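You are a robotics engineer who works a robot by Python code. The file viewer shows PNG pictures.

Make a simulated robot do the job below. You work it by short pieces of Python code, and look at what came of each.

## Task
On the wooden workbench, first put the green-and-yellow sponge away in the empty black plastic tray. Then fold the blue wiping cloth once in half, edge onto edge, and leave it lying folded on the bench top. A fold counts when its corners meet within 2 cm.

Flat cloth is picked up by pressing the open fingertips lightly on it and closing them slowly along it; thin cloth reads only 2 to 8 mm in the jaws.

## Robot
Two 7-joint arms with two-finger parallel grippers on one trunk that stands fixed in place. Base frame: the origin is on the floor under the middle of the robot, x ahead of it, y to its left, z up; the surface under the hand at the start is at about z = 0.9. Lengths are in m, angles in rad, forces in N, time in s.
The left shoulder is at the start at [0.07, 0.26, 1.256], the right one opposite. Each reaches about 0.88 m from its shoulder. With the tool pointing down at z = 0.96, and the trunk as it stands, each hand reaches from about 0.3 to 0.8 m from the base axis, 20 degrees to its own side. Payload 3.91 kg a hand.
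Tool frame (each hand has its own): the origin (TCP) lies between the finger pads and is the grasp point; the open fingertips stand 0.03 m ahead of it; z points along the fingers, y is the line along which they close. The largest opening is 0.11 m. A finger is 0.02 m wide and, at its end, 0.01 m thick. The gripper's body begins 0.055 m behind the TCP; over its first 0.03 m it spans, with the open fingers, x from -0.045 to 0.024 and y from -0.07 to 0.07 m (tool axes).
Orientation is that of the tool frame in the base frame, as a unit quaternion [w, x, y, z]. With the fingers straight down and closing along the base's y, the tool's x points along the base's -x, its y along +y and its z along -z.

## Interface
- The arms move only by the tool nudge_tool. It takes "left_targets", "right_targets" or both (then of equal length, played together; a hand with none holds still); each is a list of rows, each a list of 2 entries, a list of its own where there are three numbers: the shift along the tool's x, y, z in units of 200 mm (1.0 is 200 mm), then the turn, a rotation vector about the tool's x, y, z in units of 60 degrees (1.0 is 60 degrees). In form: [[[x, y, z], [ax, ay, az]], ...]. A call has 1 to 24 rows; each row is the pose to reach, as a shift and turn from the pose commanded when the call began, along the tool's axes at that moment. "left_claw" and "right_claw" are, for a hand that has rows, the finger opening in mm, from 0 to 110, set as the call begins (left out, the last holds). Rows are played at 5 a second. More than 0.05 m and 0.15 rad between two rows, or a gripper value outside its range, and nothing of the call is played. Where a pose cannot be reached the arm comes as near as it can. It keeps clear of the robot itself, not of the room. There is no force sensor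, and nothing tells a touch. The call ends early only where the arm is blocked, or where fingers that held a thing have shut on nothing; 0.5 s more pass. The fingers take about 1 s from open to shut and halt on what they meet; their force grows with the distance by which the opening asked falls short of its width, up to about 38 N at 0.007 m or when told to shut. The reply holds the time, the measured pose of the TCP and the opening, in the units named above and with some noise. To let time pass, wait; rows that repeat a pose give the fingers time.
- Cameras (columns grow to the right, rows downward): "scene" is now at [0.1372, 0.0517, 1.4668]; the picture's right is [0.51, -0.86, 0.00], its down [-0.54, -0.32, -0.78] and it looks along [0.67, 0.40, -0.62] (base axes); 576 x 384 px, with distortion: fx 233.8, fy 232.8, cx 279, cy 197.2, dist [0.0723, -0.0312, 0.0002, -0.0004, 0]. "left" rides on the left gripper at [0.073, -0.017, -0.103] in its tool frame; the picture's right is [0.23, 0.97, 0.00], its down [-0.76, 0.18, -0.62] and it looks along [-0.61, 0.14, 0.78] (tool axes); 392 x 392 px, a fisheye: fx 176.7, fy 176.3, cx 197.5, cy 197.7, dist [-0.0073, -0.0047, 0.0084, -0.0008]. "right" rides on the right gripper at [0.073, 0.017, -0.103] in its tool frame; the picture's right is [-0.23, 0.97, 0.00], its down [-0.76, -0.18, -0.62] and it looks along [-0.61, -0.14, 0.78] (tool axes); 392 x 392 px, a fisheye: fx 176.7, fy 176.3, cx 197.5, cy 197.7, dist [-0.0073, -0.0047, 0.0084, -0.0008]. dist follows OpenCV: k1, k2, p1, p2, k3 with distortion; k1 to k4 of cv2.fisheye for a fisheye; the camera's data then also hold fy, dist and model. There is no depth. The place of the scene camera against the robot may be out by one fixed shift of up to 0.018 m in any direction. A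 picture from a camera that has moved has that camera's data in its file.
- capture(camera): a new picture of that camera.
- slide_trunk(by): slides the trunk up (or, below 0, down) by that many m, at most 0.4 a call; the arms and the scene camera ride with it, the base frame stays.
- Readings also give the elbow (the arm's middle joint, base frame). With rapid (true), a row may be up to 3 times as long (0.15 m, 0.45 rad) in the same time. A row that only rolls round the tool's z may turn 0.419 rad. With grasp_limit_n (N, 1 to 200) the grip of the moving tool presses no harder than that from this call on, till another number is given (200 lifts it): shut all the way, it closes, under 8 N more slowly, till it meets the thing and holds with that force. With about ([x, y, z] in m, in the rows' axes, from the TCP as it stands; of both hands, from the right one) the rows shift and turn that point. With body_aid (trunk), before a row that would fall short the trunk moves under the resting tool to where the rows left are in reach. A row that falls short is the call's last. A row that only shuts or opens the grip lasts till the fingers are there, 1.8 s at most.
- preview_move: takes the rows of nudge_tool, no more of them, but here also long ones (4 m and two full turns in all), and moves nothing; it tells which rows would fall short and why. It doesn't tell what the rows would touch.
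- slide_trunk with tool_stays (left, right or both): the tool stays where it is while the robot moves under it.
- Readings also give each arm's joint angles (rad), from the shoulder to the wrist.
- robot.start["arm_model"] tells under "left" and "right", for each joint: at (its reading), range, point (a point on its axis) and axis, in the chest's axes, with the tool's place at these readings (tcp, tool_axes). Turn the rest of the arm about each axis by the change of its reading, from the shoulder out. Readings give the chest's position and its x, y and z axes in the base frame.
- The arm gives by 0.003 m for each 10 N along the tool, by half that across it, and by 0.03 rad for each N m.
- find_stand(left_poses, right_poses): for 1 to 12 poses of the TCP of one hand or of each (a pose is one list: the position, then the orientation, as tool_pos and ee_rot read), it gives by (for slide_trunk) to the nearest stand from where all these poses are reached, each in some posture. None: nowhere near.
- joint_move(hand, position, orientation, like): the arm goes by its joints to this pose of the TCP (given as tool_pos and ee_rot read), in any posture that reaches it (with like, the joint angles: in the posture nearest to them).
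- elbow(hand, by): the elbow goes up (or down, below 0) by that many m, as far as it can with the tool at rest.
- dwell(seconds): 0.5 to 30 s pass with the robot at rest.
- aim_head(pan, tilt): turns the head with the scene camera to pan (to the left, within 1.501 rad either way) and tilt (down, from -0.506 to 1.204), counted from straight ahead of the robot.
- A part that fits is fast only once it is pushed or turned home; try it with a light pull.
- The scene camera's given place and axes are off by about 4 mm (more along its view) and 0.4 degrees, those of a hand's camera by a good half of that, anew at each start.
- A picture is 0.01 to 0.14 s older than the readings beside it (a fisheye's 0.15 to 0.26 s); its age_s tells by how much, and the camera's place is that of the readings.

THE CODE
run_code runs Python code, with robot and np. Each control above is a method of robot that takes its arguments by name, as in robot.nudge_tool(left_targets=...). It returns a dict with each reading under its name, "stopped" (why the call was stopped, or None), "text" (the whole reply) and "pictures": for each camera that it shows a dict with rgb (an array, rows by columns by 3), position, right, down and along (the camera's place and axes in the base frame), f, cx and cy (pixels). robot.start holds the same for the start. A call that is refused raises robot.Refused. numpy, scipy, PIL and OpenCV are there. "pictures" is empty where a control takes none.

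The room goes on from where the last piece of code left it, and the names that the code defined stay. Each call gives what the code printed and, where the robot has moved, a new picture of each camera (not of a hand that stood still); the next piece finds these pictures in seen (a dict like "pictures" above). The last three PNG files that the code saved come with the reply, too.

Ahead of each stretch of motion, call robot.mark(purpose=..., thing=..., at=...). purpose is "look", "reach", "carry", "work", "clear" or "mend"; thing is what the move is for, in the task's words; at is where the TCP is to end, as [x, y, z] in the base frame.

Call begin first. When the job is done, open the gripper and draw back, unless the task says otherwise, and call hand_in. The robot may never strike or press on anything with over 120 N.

Request:
begin()

```text
The code runs in /workdir/runs/start0.
time: 0.0
left_tool_pos: [0.5142, 0.3712, 1.1473]
left_ee_rot: [0.001, 0.0, 1.0, 0.0]
left_gripper_width: 0.1102
left_joint angles: [2.215, 0.77, -2.079, 1.747, -1.459, 0.433, 2.456]
left_elbow: [0.3135, 0.5023, 1.4155]
right_tool_pos: [0.4573, -0.0204, 1.2179]
right_ee_rot: [0.0, 0.0, 1.0, 0.0]
right_gripper_width: 0.11
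right_joint angles: [2.452, 0.016, -2.061, 1.749, -0.932, 0.785, -2.941]
right_elbow: [0.3234, -0.2392, 1.5414]
trunk travel left (down, up): [-0.766, 0.174]
chest position: [0.0002, 0.0014, 1.2554]
chest axes: [[1.0, -0.0002, -0.0002], [0.0002, 1.0, -0.0002], [0.0002, 0.0002, 1.0]]
head pan, tilt: [0.534, 0.674]
at 0 s; pictures: scene, right, left
```

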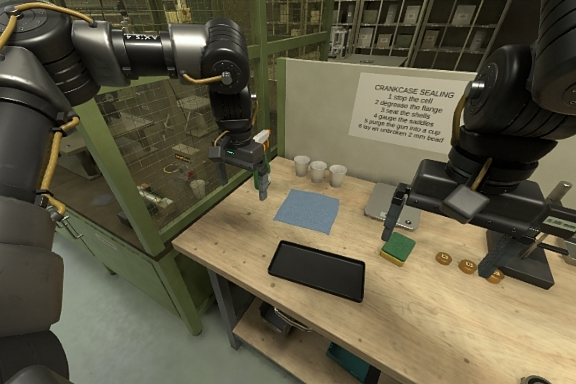

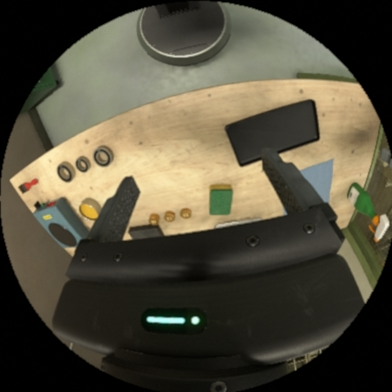

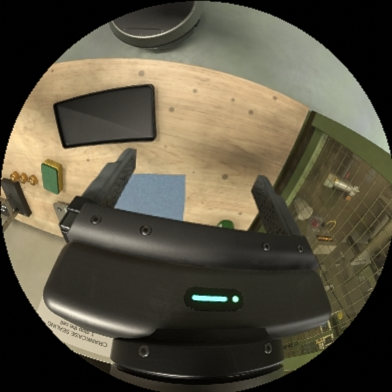

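```python
import cv2, pprint
from PIL import Image
s=robot.start
print(s.keys())
for k,p in s['pictures'].items():
    print(k,{a:b for a,b in p.items() if a!='rgb'})
pprint.pprint(s['arm_model'])
def save(p,name,box=None,sc=3):
    im=Image.fromarray(np.asarray(p['rgb']).astype('uint8'))
    if box: im=im.crop(box)
    im=im.resize((int(im.width*sc),int(im.height*sc)),Image.BICUBIC); im.save(name)
P0=s['pictures']
save(P0['scene'],'a.png',(240,140,480,320),5)
save(P0['left'],'b.png',None,3)
save(P0['right'],'c.png',None,3)
```

```text
dict_keys(['stopped', 'text', 'time', 'left_tool_pos', 'left_ee_rot', 'left_gripper_width', 'left_joint angles', 'left_elbow', 'right_tool_pos', 'right_ee_rot', 'right_gripper_width', 'right_joint angles', 'right_elbow', 'trunk travel left (down, up)', 'chest position', 'chest axes', 'head pan, tilt', 'pictures', 'arm_model'])
scene {'position': array([0.1372, 0.0517, 1.4668]), 'right': array([ 5.091e-01, -8.607e-01,  1.000e-04]), 'down': array([-0.537 , -0.3177, -0.7815]), 'along': array([ 0.6726,  0.3978, -0.6239]), 'f': 233.8, 'cx': 279.0, 'cy': 197.2, 'fy': 232.8, 'dist': array([ 0.0723, -0.0312,  0.0002, -0.0004,  0.    ]), 'model': 'radial', 'age_s': 0.029}
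right {'position': array([ 0.384 , -0.0037,  1.3209]), 'right': array([ 2.296e-01,  9.732e-01, -2.000e-04]), 'down': array([ 0.7612, -0.1795,  0.6231]), 'along': array([ 0.6065, -0.1432, -0.7821]), 'f': 176.7, 'cx': 197.5, 'cy': 197.7, 'fy': 176.3, 'dist': array([-0.0073, -0.0047,  0.0084, -0.0008]), 'model': 'fisheye', 'age_s': 0.234}
left {'position': array([0.4407, 0.3543, 1.2494]), 'right': array([-2.266e-01,  9.739e-01, -4.000e-04]), 'down': array([0.7618, 0.1775, 0.623 ]), 'along': array([ 0.6069,  0.1409, -0.7822]), 'f': 176.7, 'cx': 197.5, 'cy': 197.7, 'fy': 176.3, 'dist': array([-0.0073, -0.0047,  0.0084, -0.0008]), 'model': 'fisheye', 'age_s': 0.234}
{'left': {'at': [2.21395,
                 0.76934,
                 -2.07921,
                 1.74742,
                 -1.45997,
                 0.43319,
                 2.45568],
          'axis': [[0.0, -1.0, -0.0002],
                   [-0.5999, -0.0001, 0.8001],
                   [-0.5747, -0.6956, -0.4311],
                   [0.2531, 0.3498, -0.902],
                   [-0.7024, -0.5746, -0.42],
                   [-0.6331, 0.774, -0.0001],
                   [-0.0003, -0.0001, 1.0]],
          'point': [[0.0698, 0.1876, 0.0001],
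                    [0.0698, 0.2599, 0.0001],
                    [0.135, 0.3389, 0.0491],
                    [0.3114, 0.5037, 0.1625],
                    [0.4875, 0.3498, 0.1522],
                    [0.5128, 0.3704, 0.0819],
                    [0.5128, 0.3704, 0.0269]],
          'range': [[-1.15192, 2.96706],
                    [-0.40143, 2.56563],
                    [-2.56563, 2.56563],
                    [0.03491, 2.51327],
                    [-1.46608, 1.46608],
                    [-2.00713, 2.00713],
                    [-3.00197, 3.00197]],
          'slides': [False, False, False, False, False, False, False],
          'tcp': [0.5128, 0.3704, -0.1081],
          'tool_axes': [[-1.0, 0.0003, -0.0003],
                        [0.0003, 1.0, 0.0001],
                        [0.0003, 0.0001, -1.0]]},
 'right': {'at': [2.45149,
                  0.01553,
                  -2.06158,
                  1.74882,
                  -0.9327,
                  0.7861,
                  -2.94123],
           'axis': [[0.0, -1.0, -0.0002],
                    [0.7713, 0.0001, -0.6365],
                    [0.6364, -0.0157, 0.7712],
                    [-0.6756, 0.4711, 0.5671],
                    [0.6922, 0.1407, 0.7078],
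                    [-0.1987, 0.9801, -0.0005],
                    [0.0003, -0.0005, -1.0]],
           'point': [[0.0698, -0.188, 0.0001],
                     [0.0698, -0.2604, 0.0],
                     [0.142, -0.2621, 0.0876],
                     [0.3221, -0.2389, 0.2829],
                     [0.4025, -0.0325, 0.2071],
                     [0.4563, -0.0216, 0.1523],
                     [0.4563, -0.0217, 0.0973]],
           'range': [[-1.15192, 2.96706],
                     [-0.40143, 2.56563],
                     [-2.56563, 2.56563],
                     [0.03491, 2.51327],
                     [-1.46608, 1.46608],
                     [-2.00713, 2.00713],
                     [-3.00197, 3.00197]],
           'slides': [False, False, False, False, False, False, False],
           'tcp': [0.4563, -0.0217, -0.0377],
           'tool_axes': [[-1.0, 0.0003, -0.0003],
                         [0.0003, 1.0, -0.0005],
                         [0.0003, -0.0005, -1.0]]}}
at 0 s; pictures: a.png, b.png, c.png
```

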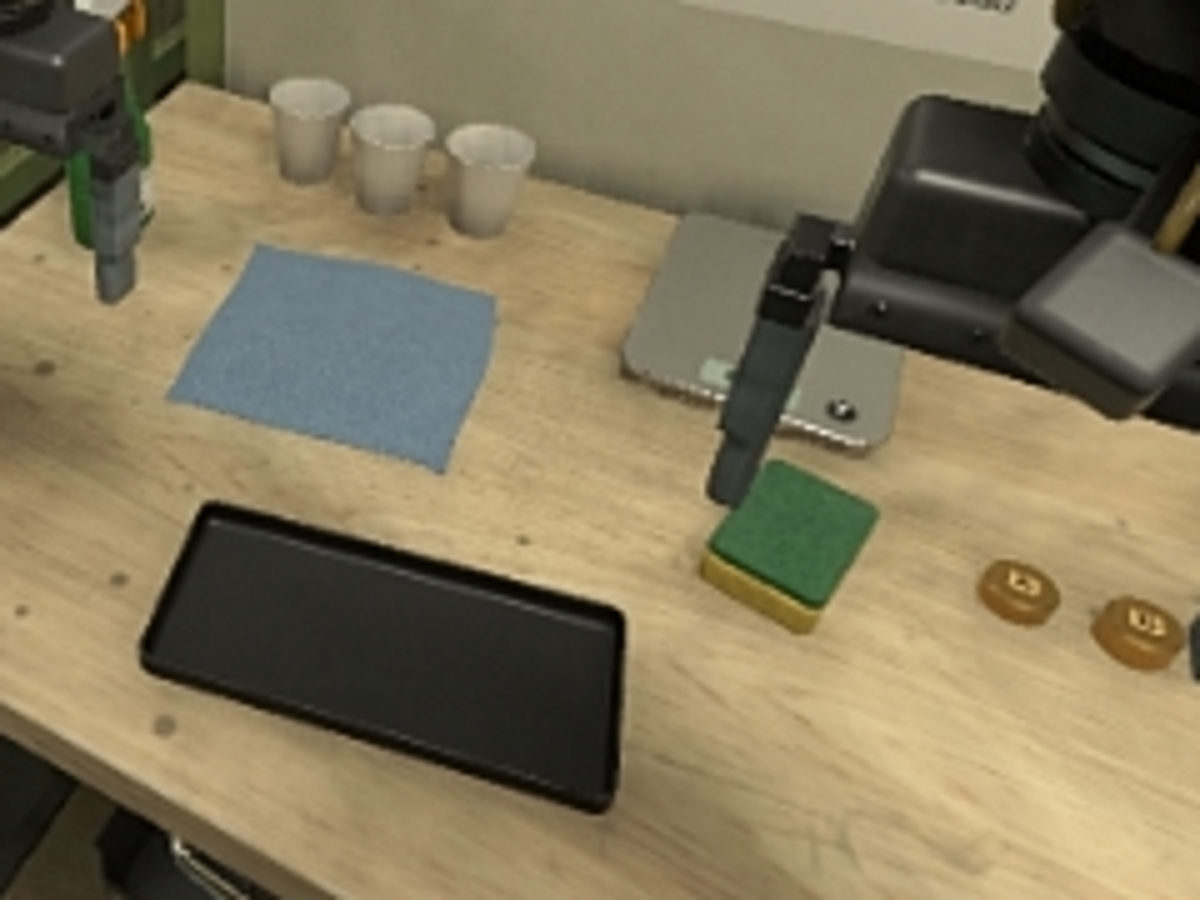

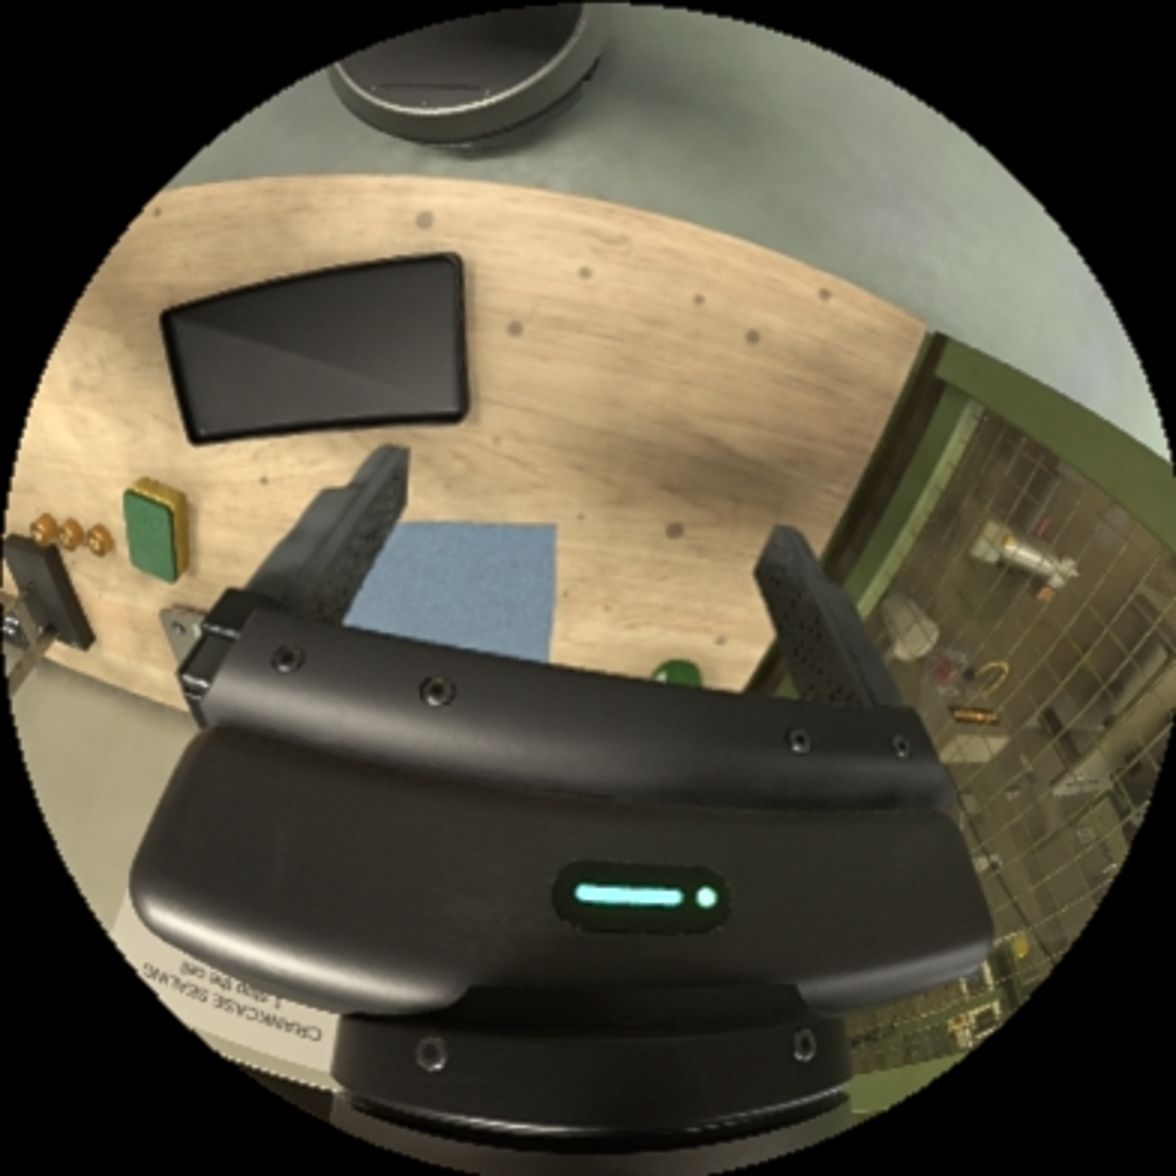

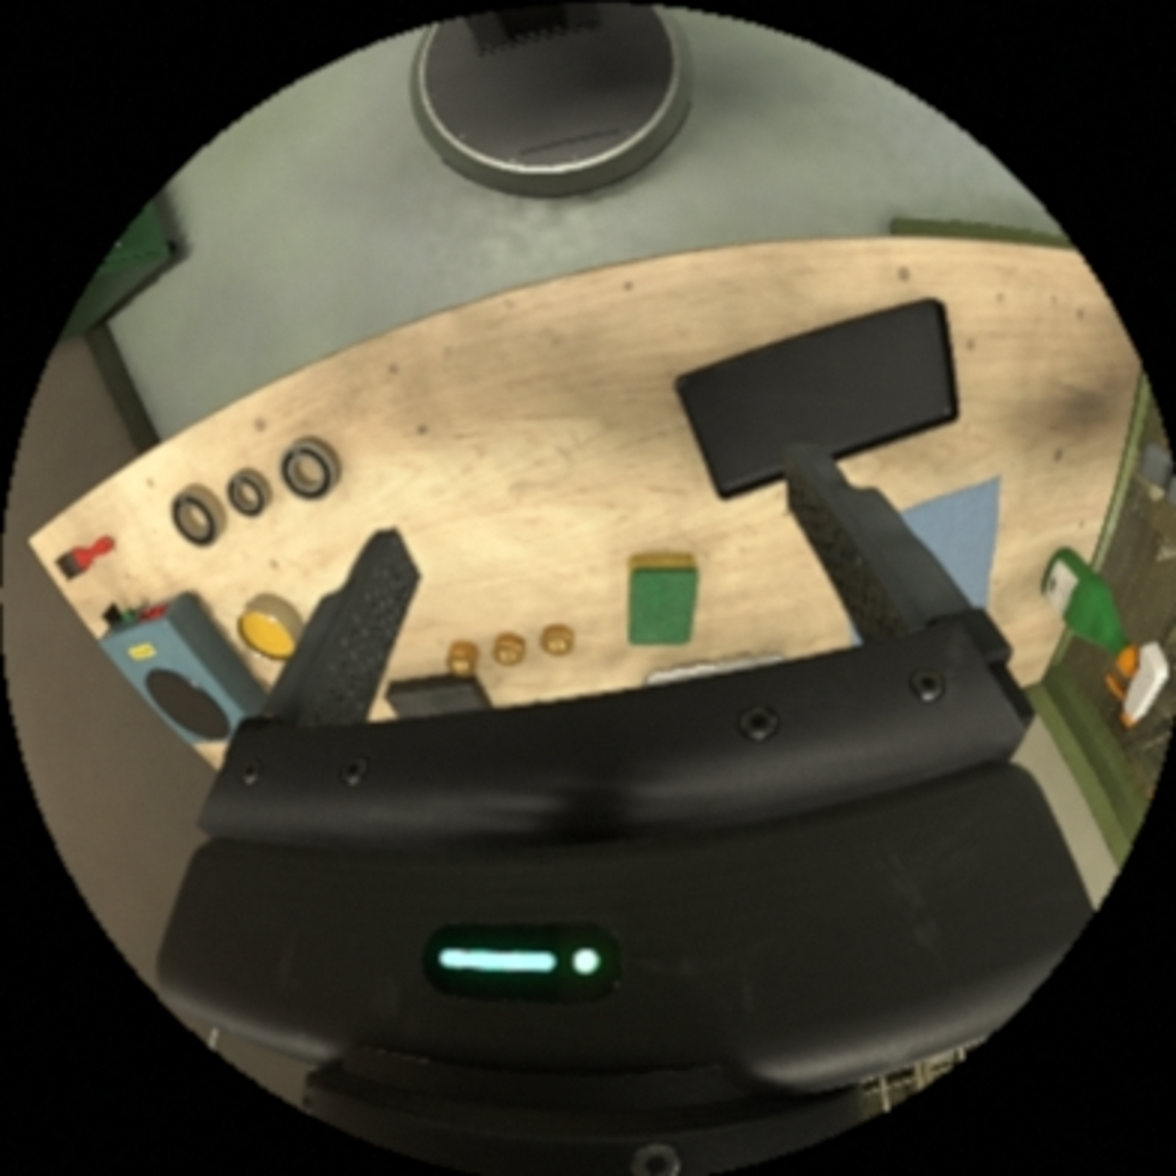

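```python
from scipy.spatial.transform import Rotation as R, Slerp
from scipy.optimize import least_squares
np.set_printoptions(precision=4,suppress=True,linewidth=150)
def K(p): return np.array([[p['f'],0,p['cx']],[0,p['fy'],p['cy']],[0,0,1.]])
def Rc(p):
    M=np.stack([p['right'],p['down'],p['along']],1); u,_,vt=np.linalg.svd(M); return u@vt
def ray(p,uv):
    uv=np.array(uv,float).reshape(-1,1,2)
    if p['model']=='fisheye': n=cv2.fisheye.undistortPoints(uv,K(p),np.array(p['dist'],float))
    else: n=cv2.undistortPoints(uv,K(p),np.array(p['dist'],float))
    n=n.reshape(-1,2); d=np.c_[n,np.ones(len(n))]@Rc(p).T
    return (d/np.linalg.norm(d,axis=1,keepdims=True)).squeeze()
def proj(p,X):
    X=np.array(X,float).reshape(-1,3); c=(X-p['position'])@Rc(p); k=p['dist']
    if p['model']=='fisheye':
        r=np.hypot(c[:,0],c[:,1])+1e-12; t=np.arctan2(r,c[:,2]); td=t*(1+k[0]*t**2+k[1]*t**4+k[2]*t**6+k[3]*t**8)
        x=c[:,0]/r*td;y=c[:,1]/r*td
    else:
        a=c[:,0]/c[:,2];b=c[:,1]/c[:,2];r2=a*a+b*b;q=1+k[0]*r2+k[1]*r2**2+k[4]*r2**3
        x=a*q+2*k[2]*a*b+k[3]*(r2+2*a*a);y=b*q+k[2]*(r2+2*b*b)+2*k[3]*a*b
    return np.c_[p['f']*x+p['cx'],p['fy']*y+p['cy']].squeeze()
def onz(p,uv,z):
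    d=ray(p,uv).reshape(-1,3); return (p['position']+d*((z-p['position'][2])/d[:,2:3])).squeeze()
def tri(obs):
    A=np.zeros((3,3));b=np.zeros(3)
    for p,uv in obs:
        d=ray(p,uv);M=np.eye(3)-np.outer(d,d);A+=M;b+=M@p['position']
    X=np.linalg.solve(A,b); return X,[np.round(proj(p,X)-uv,1) for p,uv in obs]
def px(X,Y,sc=3,o=(0,0)): return np.array([(X+.5)/sc-.5+o[0],(Y+.5)/sc-.5+o[1]])
def ortho(p,z,xr,yr,res=0.0005,grid=0.05):
    xs=np.arange(xr[1],xr[0],-res); ys=np.arange(yr[1],yr[0],-res)
    Y,X=np.meshgrid(ys,xs); uv=proj(p,np.c_[X.ravel(),Y.ravel(),np.full(X.size,z)]).reshape(*X.shape,2).astype('float32')
    im=cv2.remap(np.asarray(p['rgb']).astype('uint8'),uv[...,0],uv[...,1],cv2.INTER_CUBIC)
    if grid:
        for x in np.arange(np.ceil(xr[0]/grid)*grid,xr[1],grid):
            r=int(round((xr[1]-x)/res)); cv2.line(im,(0,r),(12,r),(255,0,0),1); cv2.putText(im,'%.2f'%x,(14,r+4),0,0.4,(255,0,0),1)
            for y in np.arange(np.ceil(yr[0]/grid)*grid,yr[1],grid):
                cv2.drawMarker(im,(int(round((yr[1]-y)/res)),r),(255,0,0),0,6,1)
        for y in np.arange(np.ceil(yr[0]/grid)*grid,yr[1],grid):
            c=int(round((yr[1]-y)/res)); cv2.putText(im,'%.2f'%y,(c-14,12),0,0.4,(255,0,0),1)
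    return im
S,L,Rr=P0['scene'],P0['left'],P0['right']
sp=lambda x,y:px(x,y,5,(240,140))
pts={'k1':[sp(164,725),px(424,218),px(903,273)],'k2':[sp(119,579),px(515,328),px(970,344)],'k3':[sp(44,368),px(674,530),px(1058,455)],'k4':[sp(21,610),px(585,272),px(1001,297)],
'clothNL':[sp(167,399),px(557,524),px(1001,476)],'k5':[sp(523,540),px(264,481),None]}
for k,v in pts.items():
    o=[(p,u) for p,u in zip((S,L,Rr),v) if u is not None]
    print(k,tri(o), tri(o[1:]) if len(o)>2 else '')
Image.fromarray(np.hstack([ortho(p,0.9,(0.25,0.95),(-0.1,0.7),0.0013) for p in (S,L,Rr)])).save('a.png')
```

```text
k1 (array([0.4372, 0.2463, 0.8884]), [array([ 1.1, -3.3]), array([ 2.4, -2.5]), array([-2.2, -0.9])]) (array([0.4405, 0.2461, 0.8995]), [array([ 0.3, -1. ]), array([-0. ,  0.8])])
k2 (array([0.5048, 0.3203, 0.8898]), [array([ 1.1, -3.1]), array([ 2.2, -2.5]), array([-1.9, -1.1])]) (array([0.5065, 0.3184, 0.9019]), [array([ 0.3, -0.9]), array([0. , 0.7])])
k3 (array([0.6316, 0.4677, 0.8956]), [array([ 1.4, -2.7]), array([ 1.9, -1.9]), array([-1.2, -1.5])]) (array([0.6303, 0.4609, 0.9089]), [array([ 0., -0.]), array([0., 0.])])
k4 (array([0.4575, 0.3578, 0.8899]), [array([ 1.3, -3.4]), array([ 2.7, -2.5]), array([-2.3, -1.2])]) (array([0.4605, 0.3542, 0.9046]), [array([ 0.4, -1.1]), array([-0.1,  0.8])])
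clothNL (array([0.6481, 0.3759, 0.8964]), [array([ 0.6, -3. ]), array([ 1. , -1.7]), array([-1.4, -1.7])]) (array([0.6475, 0.3739, 0.9071]), [array([-0.1,  0.3]), array([-0. , -0.2])])
k5 (array([0.6596, 0.1179, 0.8838]), [array([ 1.2, -1.6]), array([ 1.1, -2.2])])
at 0 s; pictures: a.png
```

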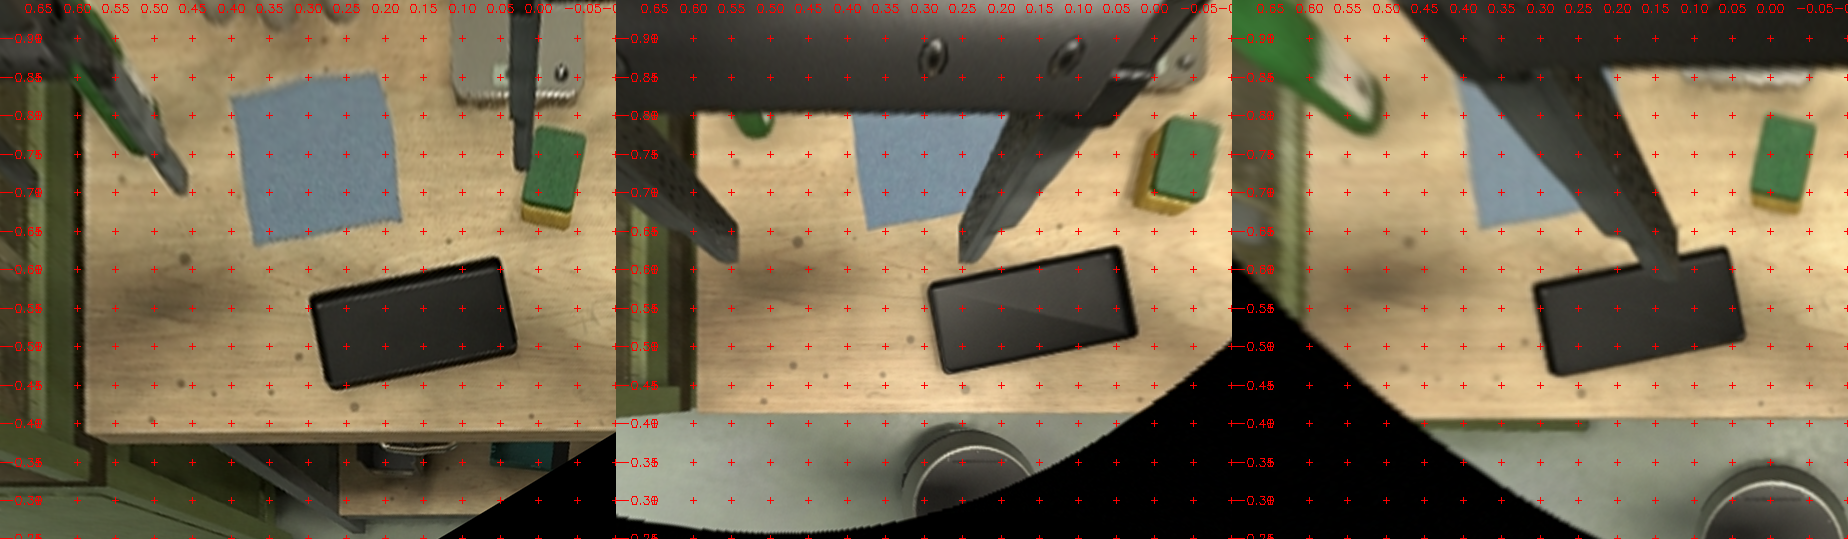

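```python
def cap(c,n=6):
    ps=[robot.capture(camera=c)['pictures'][c] for _ in range(n)]
    p=dict(ps[-1]); p['rgb']=np.mean([np.asarray(q['rgb'],float) for q in ps],0).round().astype('uint8')
    for k in ('position','right','down','along'): p[k]=np.mean([q[k] for q in ps],0)
    return p
S,L,Rr=cap('scene'),cap('left'),cap('right')
for p in (S,L,Rr): print(p['position'],p['along'],p['right'])
save(S,'a.png',(265,175,425,275),9)
save(L,'b.png',(30,70,170,210),8)
save(Rr,'c.png',(195,90,335,230),8)
```

```text
[0.1372 0.0517 1.4668] [ 0.6726  0.3978 -0.6239] [ 0.5091 -0.8607  0.0001]
[0.4407 0.3543 1.2494] [ 0.6069  0.1409 -0.7822] [-0.2266  0.9739 -0.0004]
[ 0.384  -0.0037  1.3209] [ 0.6065 -0.1432 -0.7821] [ 0.2296  0.9732 -0.0002]
at 0 s; pictures: a.png, b.png, c.png
```

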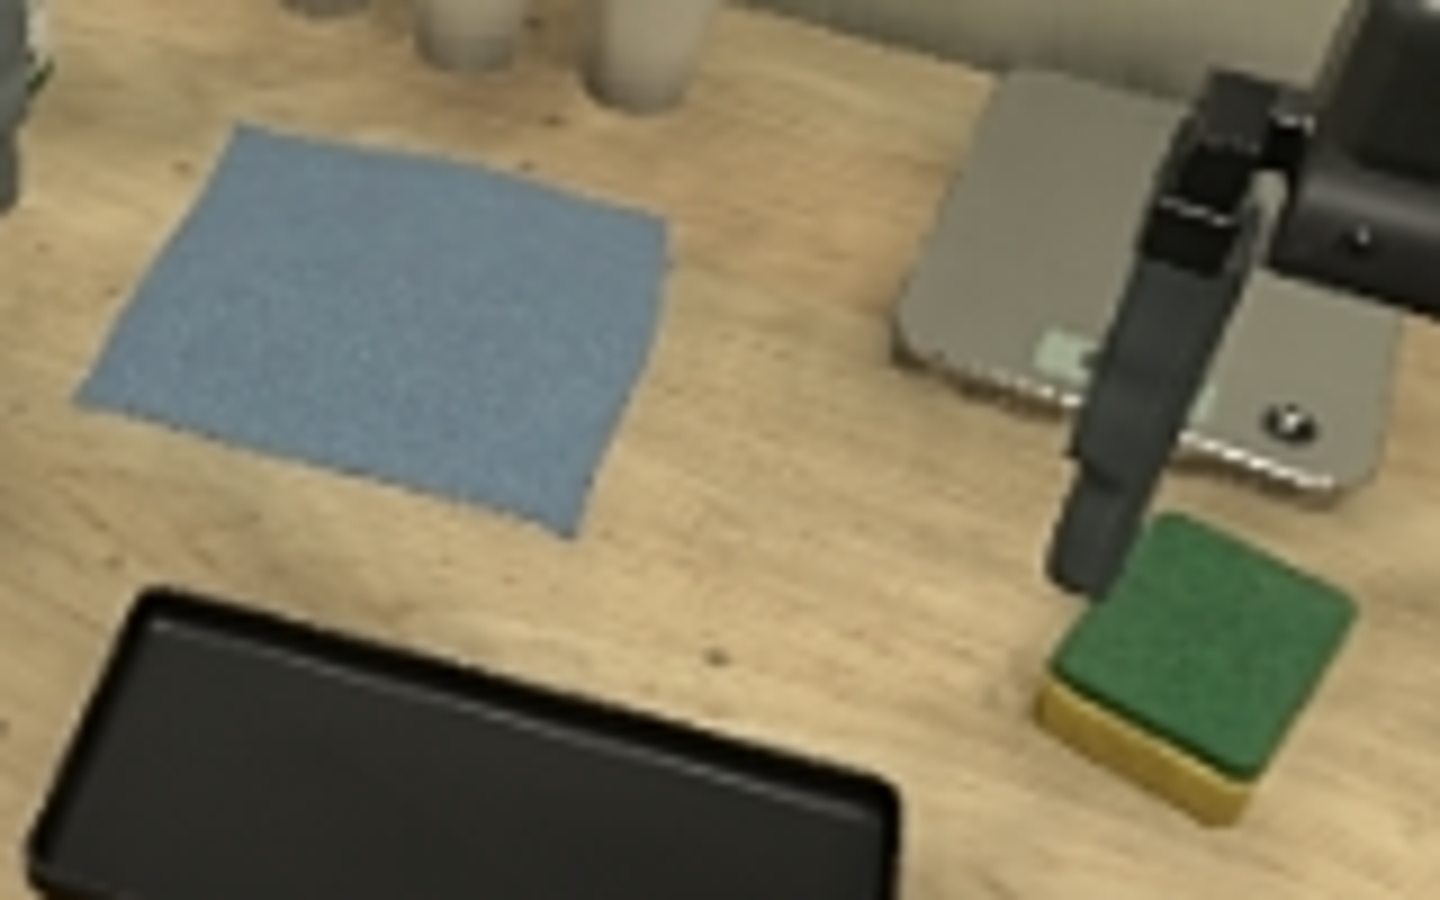

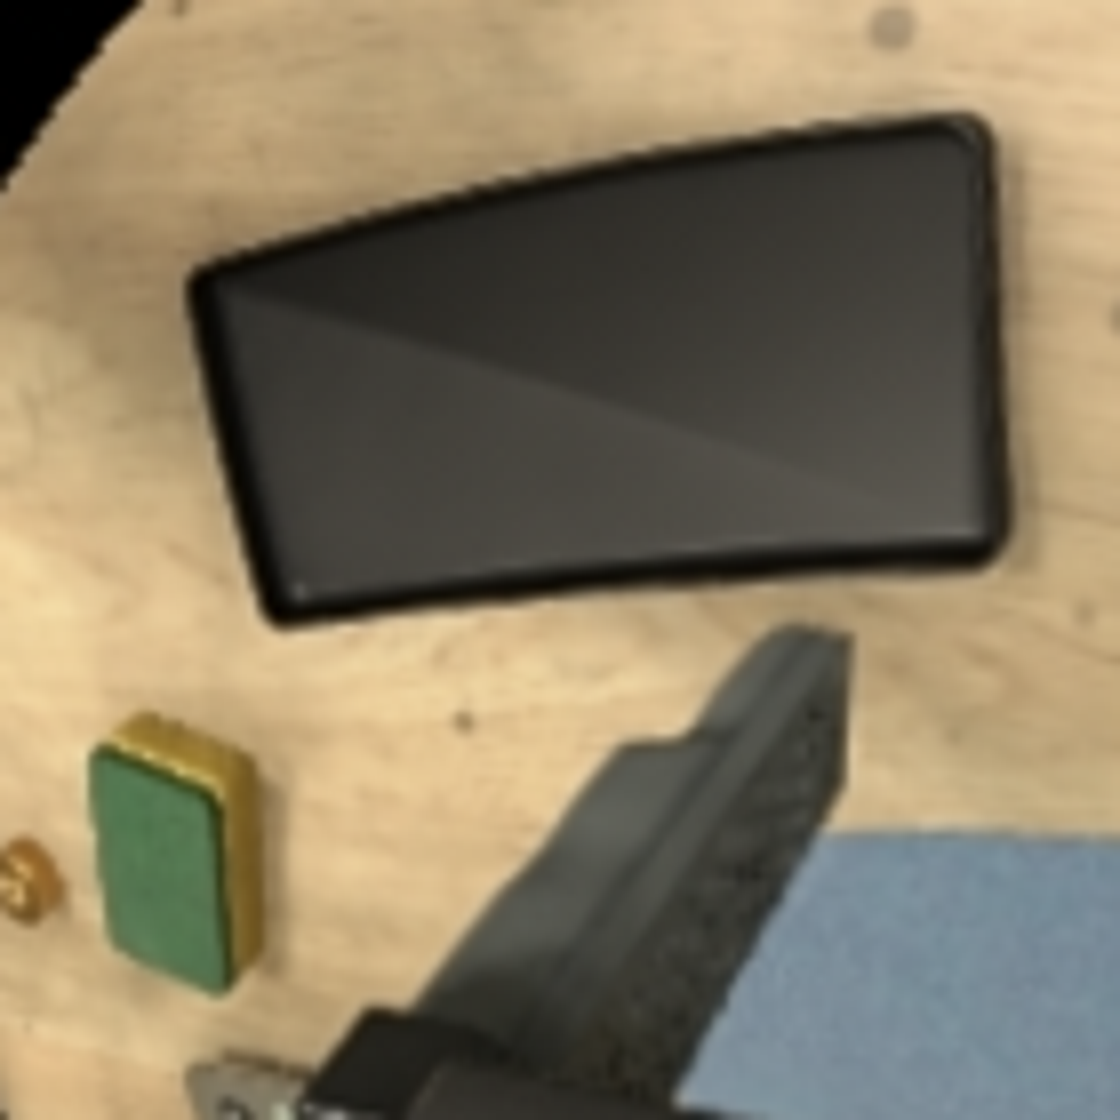

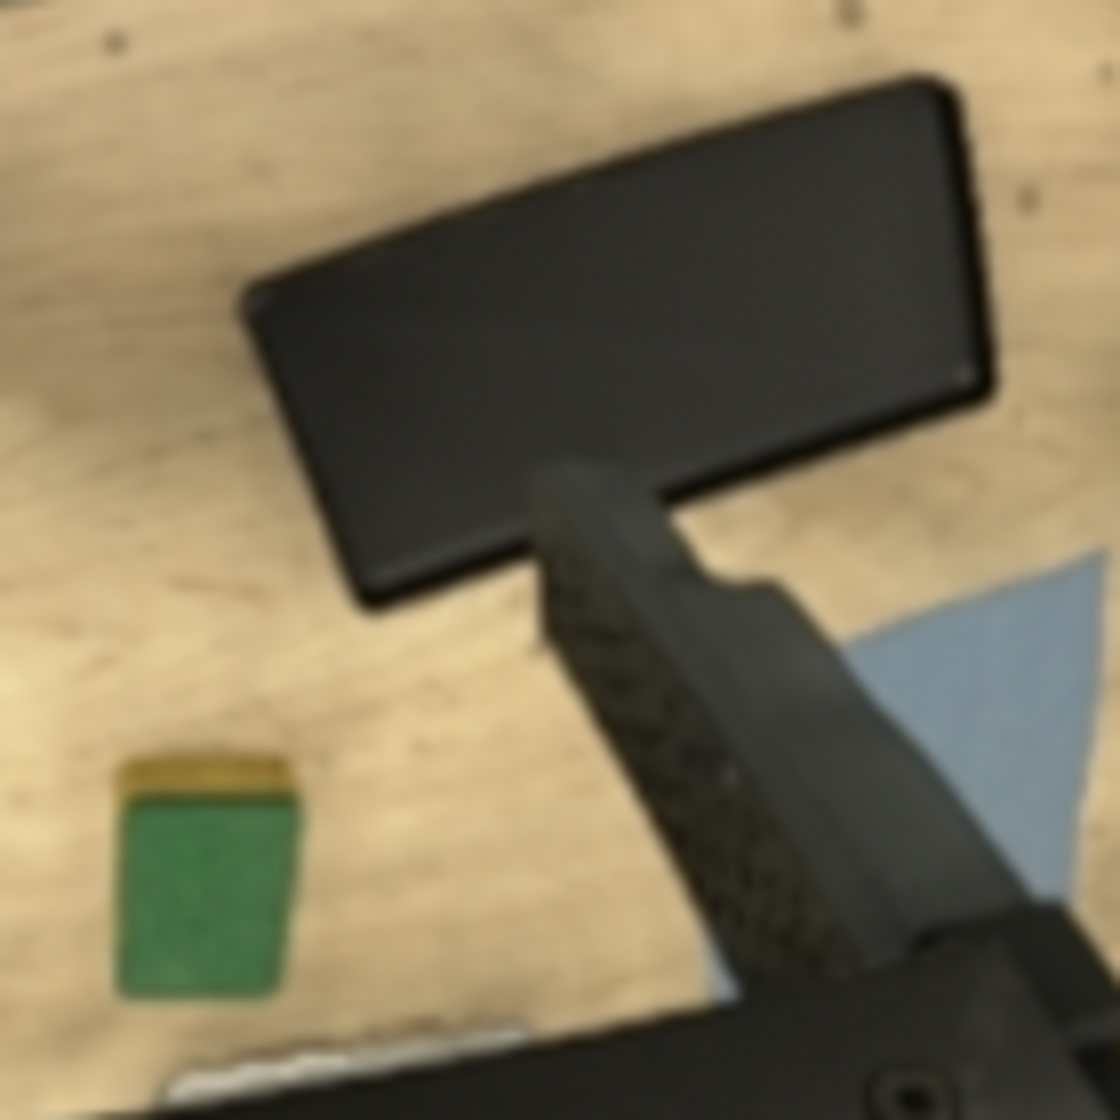

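```python
s9=lambda x,y:px(x,y,9,(265,175)); l8=lambda x,y:px(x,y,8,(30,70)); r8=lambda x,y:px(x,y,8,(195,90))
def dark(p,uv,r=3):
    g=np.asarray(p['rgb'],float).mean(2); u,v=np.round(uv).astype(int)
    w=g[v-r:v+r+1,u-r:u+r+1]; bg=np.median(np.r_[w[0],w[-1],w[:,0],w[:,-1]]); d=np.clip(bg-w,0,None); d=np.clip(d-0.3*d.max(),0,None)
    yy,xx=np.mgrid[-r:r+1,-r:r+1]; return np.array([u+(d*xx).sum()/d.sum(),v+(d*yy).sum()/d.sum()])
views={'S':('scene',S),'L':('left',L),'R':('right',Rr)}
OB={}
for k in ('k1','k2','k3','k4','k5'):
    OB[k]=(True,{n:dark(views[n][1],u,4) for n,u in zip('SLR',pts[k]) if u is not None})
OB['cNL']=(False,{'S':s9(72,403),'L':px(557,524),'R':r8(1108,547)})
OB['sNL']=(False,{'S':s9(1048,657),'L':l8(216,797),'R':r8(303,804)})
OB['sNR']=(False,{'S':s9(1252,777),'L':l8(88,749),'R':r8(122,806)})
OB['sFR']=(False,{'S':s9(1364,600),'L':l8(110,945),'R':r8(114,1000)})
OB['sFL']=(False,{'S':s9(1162,505),'L':l8(228,1002),'R':r8(279,1000)})
OB['tNL']=(False,{'S':sp(136,666),'L':l8(990,110),'R':r8(953,68)})
OB['tNR']=(False,{'S':sp(614,817),'L':l8(183,272),'R':r8(235,295)})
OB['tFR']=(False,{'S':s9(903,778),'L':l8(270,632),'R':r8(362,618)})
OB['tFL']=(False,{'S':s9(143,580),'L':l8(1008,568),'R':r8(1000,398)})
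def corr(p,c):
    q=dict(p); M=Rc(p); q['position']=p['position']+M@c[:3]; M=M@R.from_rotvec(c[3:]).as_matrix()
    q['right'],q['down'],q['along']=M.T; return q
def bundle(zp=(0.9,0.01)):
    names=list(OB); cams=['scene','left','right']
    X0=[tri([(views[n][1],u) for n,u in OB[k][1].items()])[0] for k in names]
    def res(v):
        C={c:v[6*i:6*i+6] for i,c in enumerate(cams)}; z=v[18]; X=v[19:].reshape(-1,3); r=[]
        V={n:corr(p,C[c]) for n,(c,p) in views.items()}
        for k,x in zip(names,X):
            for n,u in OB[k][1].items(): r+=list((proj(V[n],x)-u)/(0.3 if OB[k][0] else 0.6))
            if OB[k][0]: r.append((x[2]-z)/0.0001)
        r+=list(C['scene']/np.array([.011,.011,.012,.006,.006,.006]))
        for c in cams[1:]: r+=list(C[c]/np.array([.002,.002,.003,.004,.004,.004]))
        r.append((z-zp[0])/zp[1]); return np.array(r)
    o=least_squares(res,np.r_[np.zeros(18),0.9,np.ravel(X0)],x_scale=0.01)
    sd=np.sqrt(np.diag(np.linalg.inv(o.jac.T@o.jac)))
    C={c:o.x[6*i:6*i+6] for i,c in enumerate(cams)}
    print('cost',o.cost,len(o.fun)-len(o.x),'z',o.x[18],sd[18]); print(C)
    return C,o.x[18],dict(zip(names,o.x[19:].reshape(-1,3)))
C,ZT,X=bundle()
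for k in X: print(k,X[k])
Sc=corr(S,C['scene'])
cl={k:onz(Sc,s9(*u),ZT+0.002) for k,u in dict(NL=(72,403),NR=(576,541),FR=(668,220),FL=(236,124),Fm=(490,164),Rm=(662,325),Lm=(160,260)).items()}
print(cl)
for a,b in (('NL','NR'),('NR','FR'),('FR','FL'),('FL','NL'),('NL','FR'),('NR','FL')): print(a,b,np.linalg.norm(cl[a]-cl[b]))
Image.fromarray(ortho(Sc,ZT,(0.4,1.1),(-0.15,0.65),0.0007)).save('a.png')
```

```text
cost 14.039322657494397 45 z 0.8966343872523478 0.004068275901857878
{'scene': array([ 0.006 , -0.0125,  0.0094, -0.0004,  0.0032,  0.0048]), 'left': array([ 0.0009,  0.    , -0.0046, -0.    , -0.0008, -0.0017]), 'right': array([-0.0004, -0.0002,  0.0043, -0.0007, -0.0027, -0.0016])}
k1 [0.4419 0.2435 0.8966]
k2 [0.5077 0.3166 0.8966]
k3 [0.6353 0.4665 0.8966]
k4 [0.4614 0.3535 0.8966]
k5 [0.6584 0.1188 0.8966]
cNL [0.6523 0.3743 0.8973]
sNL [0.6858 0.0239 0.9251]
sNR [ 0.6724 -0.0381  0.9252]
sFR [ 0.7623 -0.0583  0.9268]
sFL [0.776  0.0044 0.9269]
tNL [0.4591 0.2743 0.9071]
tNR [0.5079 0.0274 0.9094]
tFR [0.6258 0.0526 0.9124]
tFL [0.576  0.2975 0.9123]
{'NL': array([0.652 , 0.3728, 0.8986]), 'NR': array([0.6828, 0.1783, 0.8986]), 'FR': array([0.8774, 0.2109, 0.8986]), 'FL': array([0.846 , 0.4039, 0.8986]), 'Fm': array([0.8761, 0.2921, 0.8986]), 'Rm': array([0.811 , 0.1906, 0.8986]), 'Lm': array([0.7444, 0.3861, 0.8986])}
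NL NR 0.1969776016774928
NR FR 0.1972710862394046
FR FL 0.19553439964649308
FL NL 0.19647562687149656
NL FR 0.2775281295744094
NR FL 0.2784382509765886
at 0 s; pictures: a.png
```

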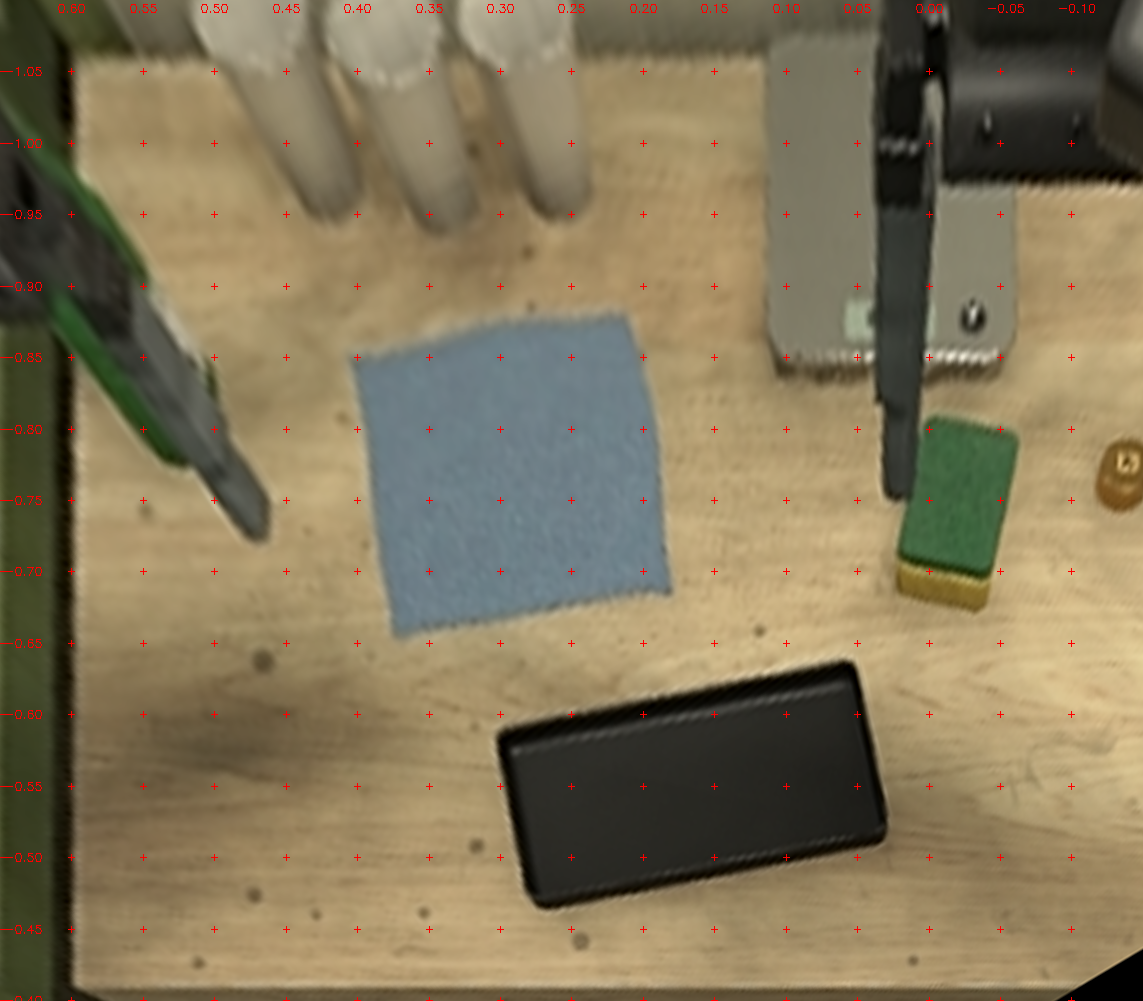

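```python
R0=R.from_quat([0,1,0,0])
def ori(yaw=0,tilt=0,roll=0): return R.from_euler('z',yaw,degrees=True)*R.from_euler('y',-tilt,degrees=True)*R.from_euler('z',roll,degrees=True)*R0
def q2R(q): return R.from_quat([q[1],q[2],q[3],q[0]])
def R2q(r): q=r.as_quat(); return [float(q[3]),float(q[0]),float(q[1]),float(q[2])]
CMD={h:(np.array(s[h+'_tool_pos']),q2R(s[h+'_ee_rot'])) for h in ('left','right')}
def rows(h,poses):
    p0,r0=CMD[h]
    return [[(r0.inv().apply(np.array(p)-p0)/0.2).tolist(),((r0.inv()*r).as_rotvec()/(np.pi/3)).tolist()] for p,r in poses]
def prev(h,poses):
    o=robot.preview_move(**{h+'_targets':rows(h,poses)}); return o['text']
for t in (0,10,15,20):
    print(t,prev('right',[((0.70,-0.012,1.02),ori(-12.4,t)),((0.724-0.02*np.sin(np.radians(t)),-0.017,0.933),ori(-12.4,t)),((0.68,0,1.0),ori(-20,t)),((0.542,0.163,0.99),ori(-78.6,t)),((0.542,0.163,0.937),ori(-78.6,t))]))
for nm,p in dict(near=(0.68,0.278),far=(0.85,0.305),left=(0.75,0.375),right=(0.778,0.207)).items():
    for t in (0,10,20,30,40,50):
        tp=np.r_[p,0.9]-ori(9,t).apply([0,0,0.03])
        o=robot.find_stand(left_poses=[list(map(float,tp))+R2q(ori(9,t))])
        print(nm,t,o['text'] if o else o)
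```

```text
0 right hand would fall short: row 1, 2, 3, 4, 5 (row 1: joint 3, 7 at its end (1 is at the shoulder); short by 0.091 m and 0.07 rad; no clear posture reaches the last pose from here; it does with the tool turned by [0.262, 0.052, 0.0] rad about the base axes; with body_aid the robot looks for a place from which the rows are in reach)
10 right hand would fall short: row 1, 2, 3, 4, 5 (row 1: joint 3, 7 at its end (1 is at the shoulder); short by 0.056 m and 0.035 rad; no clear posture reaches the last pose from here; it does with the tool turned by [0.506, 0.105, 0.0] rad about the base axes; with body_aid the robot looks for a place from which the rows are in reach)
15 right hand would fall short: row 1, 2, 3, 4, 5 (row 1: joint 3, 7 at its end (1 is at the shoulder); short by 0.034 m and 0.035 rad; no clear posture reaches the last pose from here; it does with the tool turned by [0.506, 0.105, 0.0] rad about the base axes; with body_aid the robot looks for a place from which the rows are in reach)
20 right hand would fall short: row 1, 2, 4, 5 (row 1: joint 3, 7 at its end (1 is at the shoulder); short by 0.011 m and 0.017 rad; no clear posture reaches the last pose from here; it does with the tool turned by [0.436, -0.262, 0.122] rad about the base axes; with body_aid the robot looks for a place from which the rows are in reach)
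near 0 by: -0.1
near 10 by: -0.1
near 20 by: 0.0
near 30 by: 0.0
near 40 by: 0.0
near 50 by: 0.0
far 0 by: None
far 10 by: None
far 20 by: None
far 30 by: None
far 40 by: -0.2
far 50 by: -0.2
left 0 by: None
left 10 by: -0.1
left 20 by: -0.1
left 30 by: -0.1
left 40 by: -0.1
left 50 by: -0.1
right 0 by: None
right 10 by: None
right 20 by: -0.1
right 30 by: -0.1
right 40 by: -0.2
right 50 by: -0.2
at 0 s; pictures: scene
```

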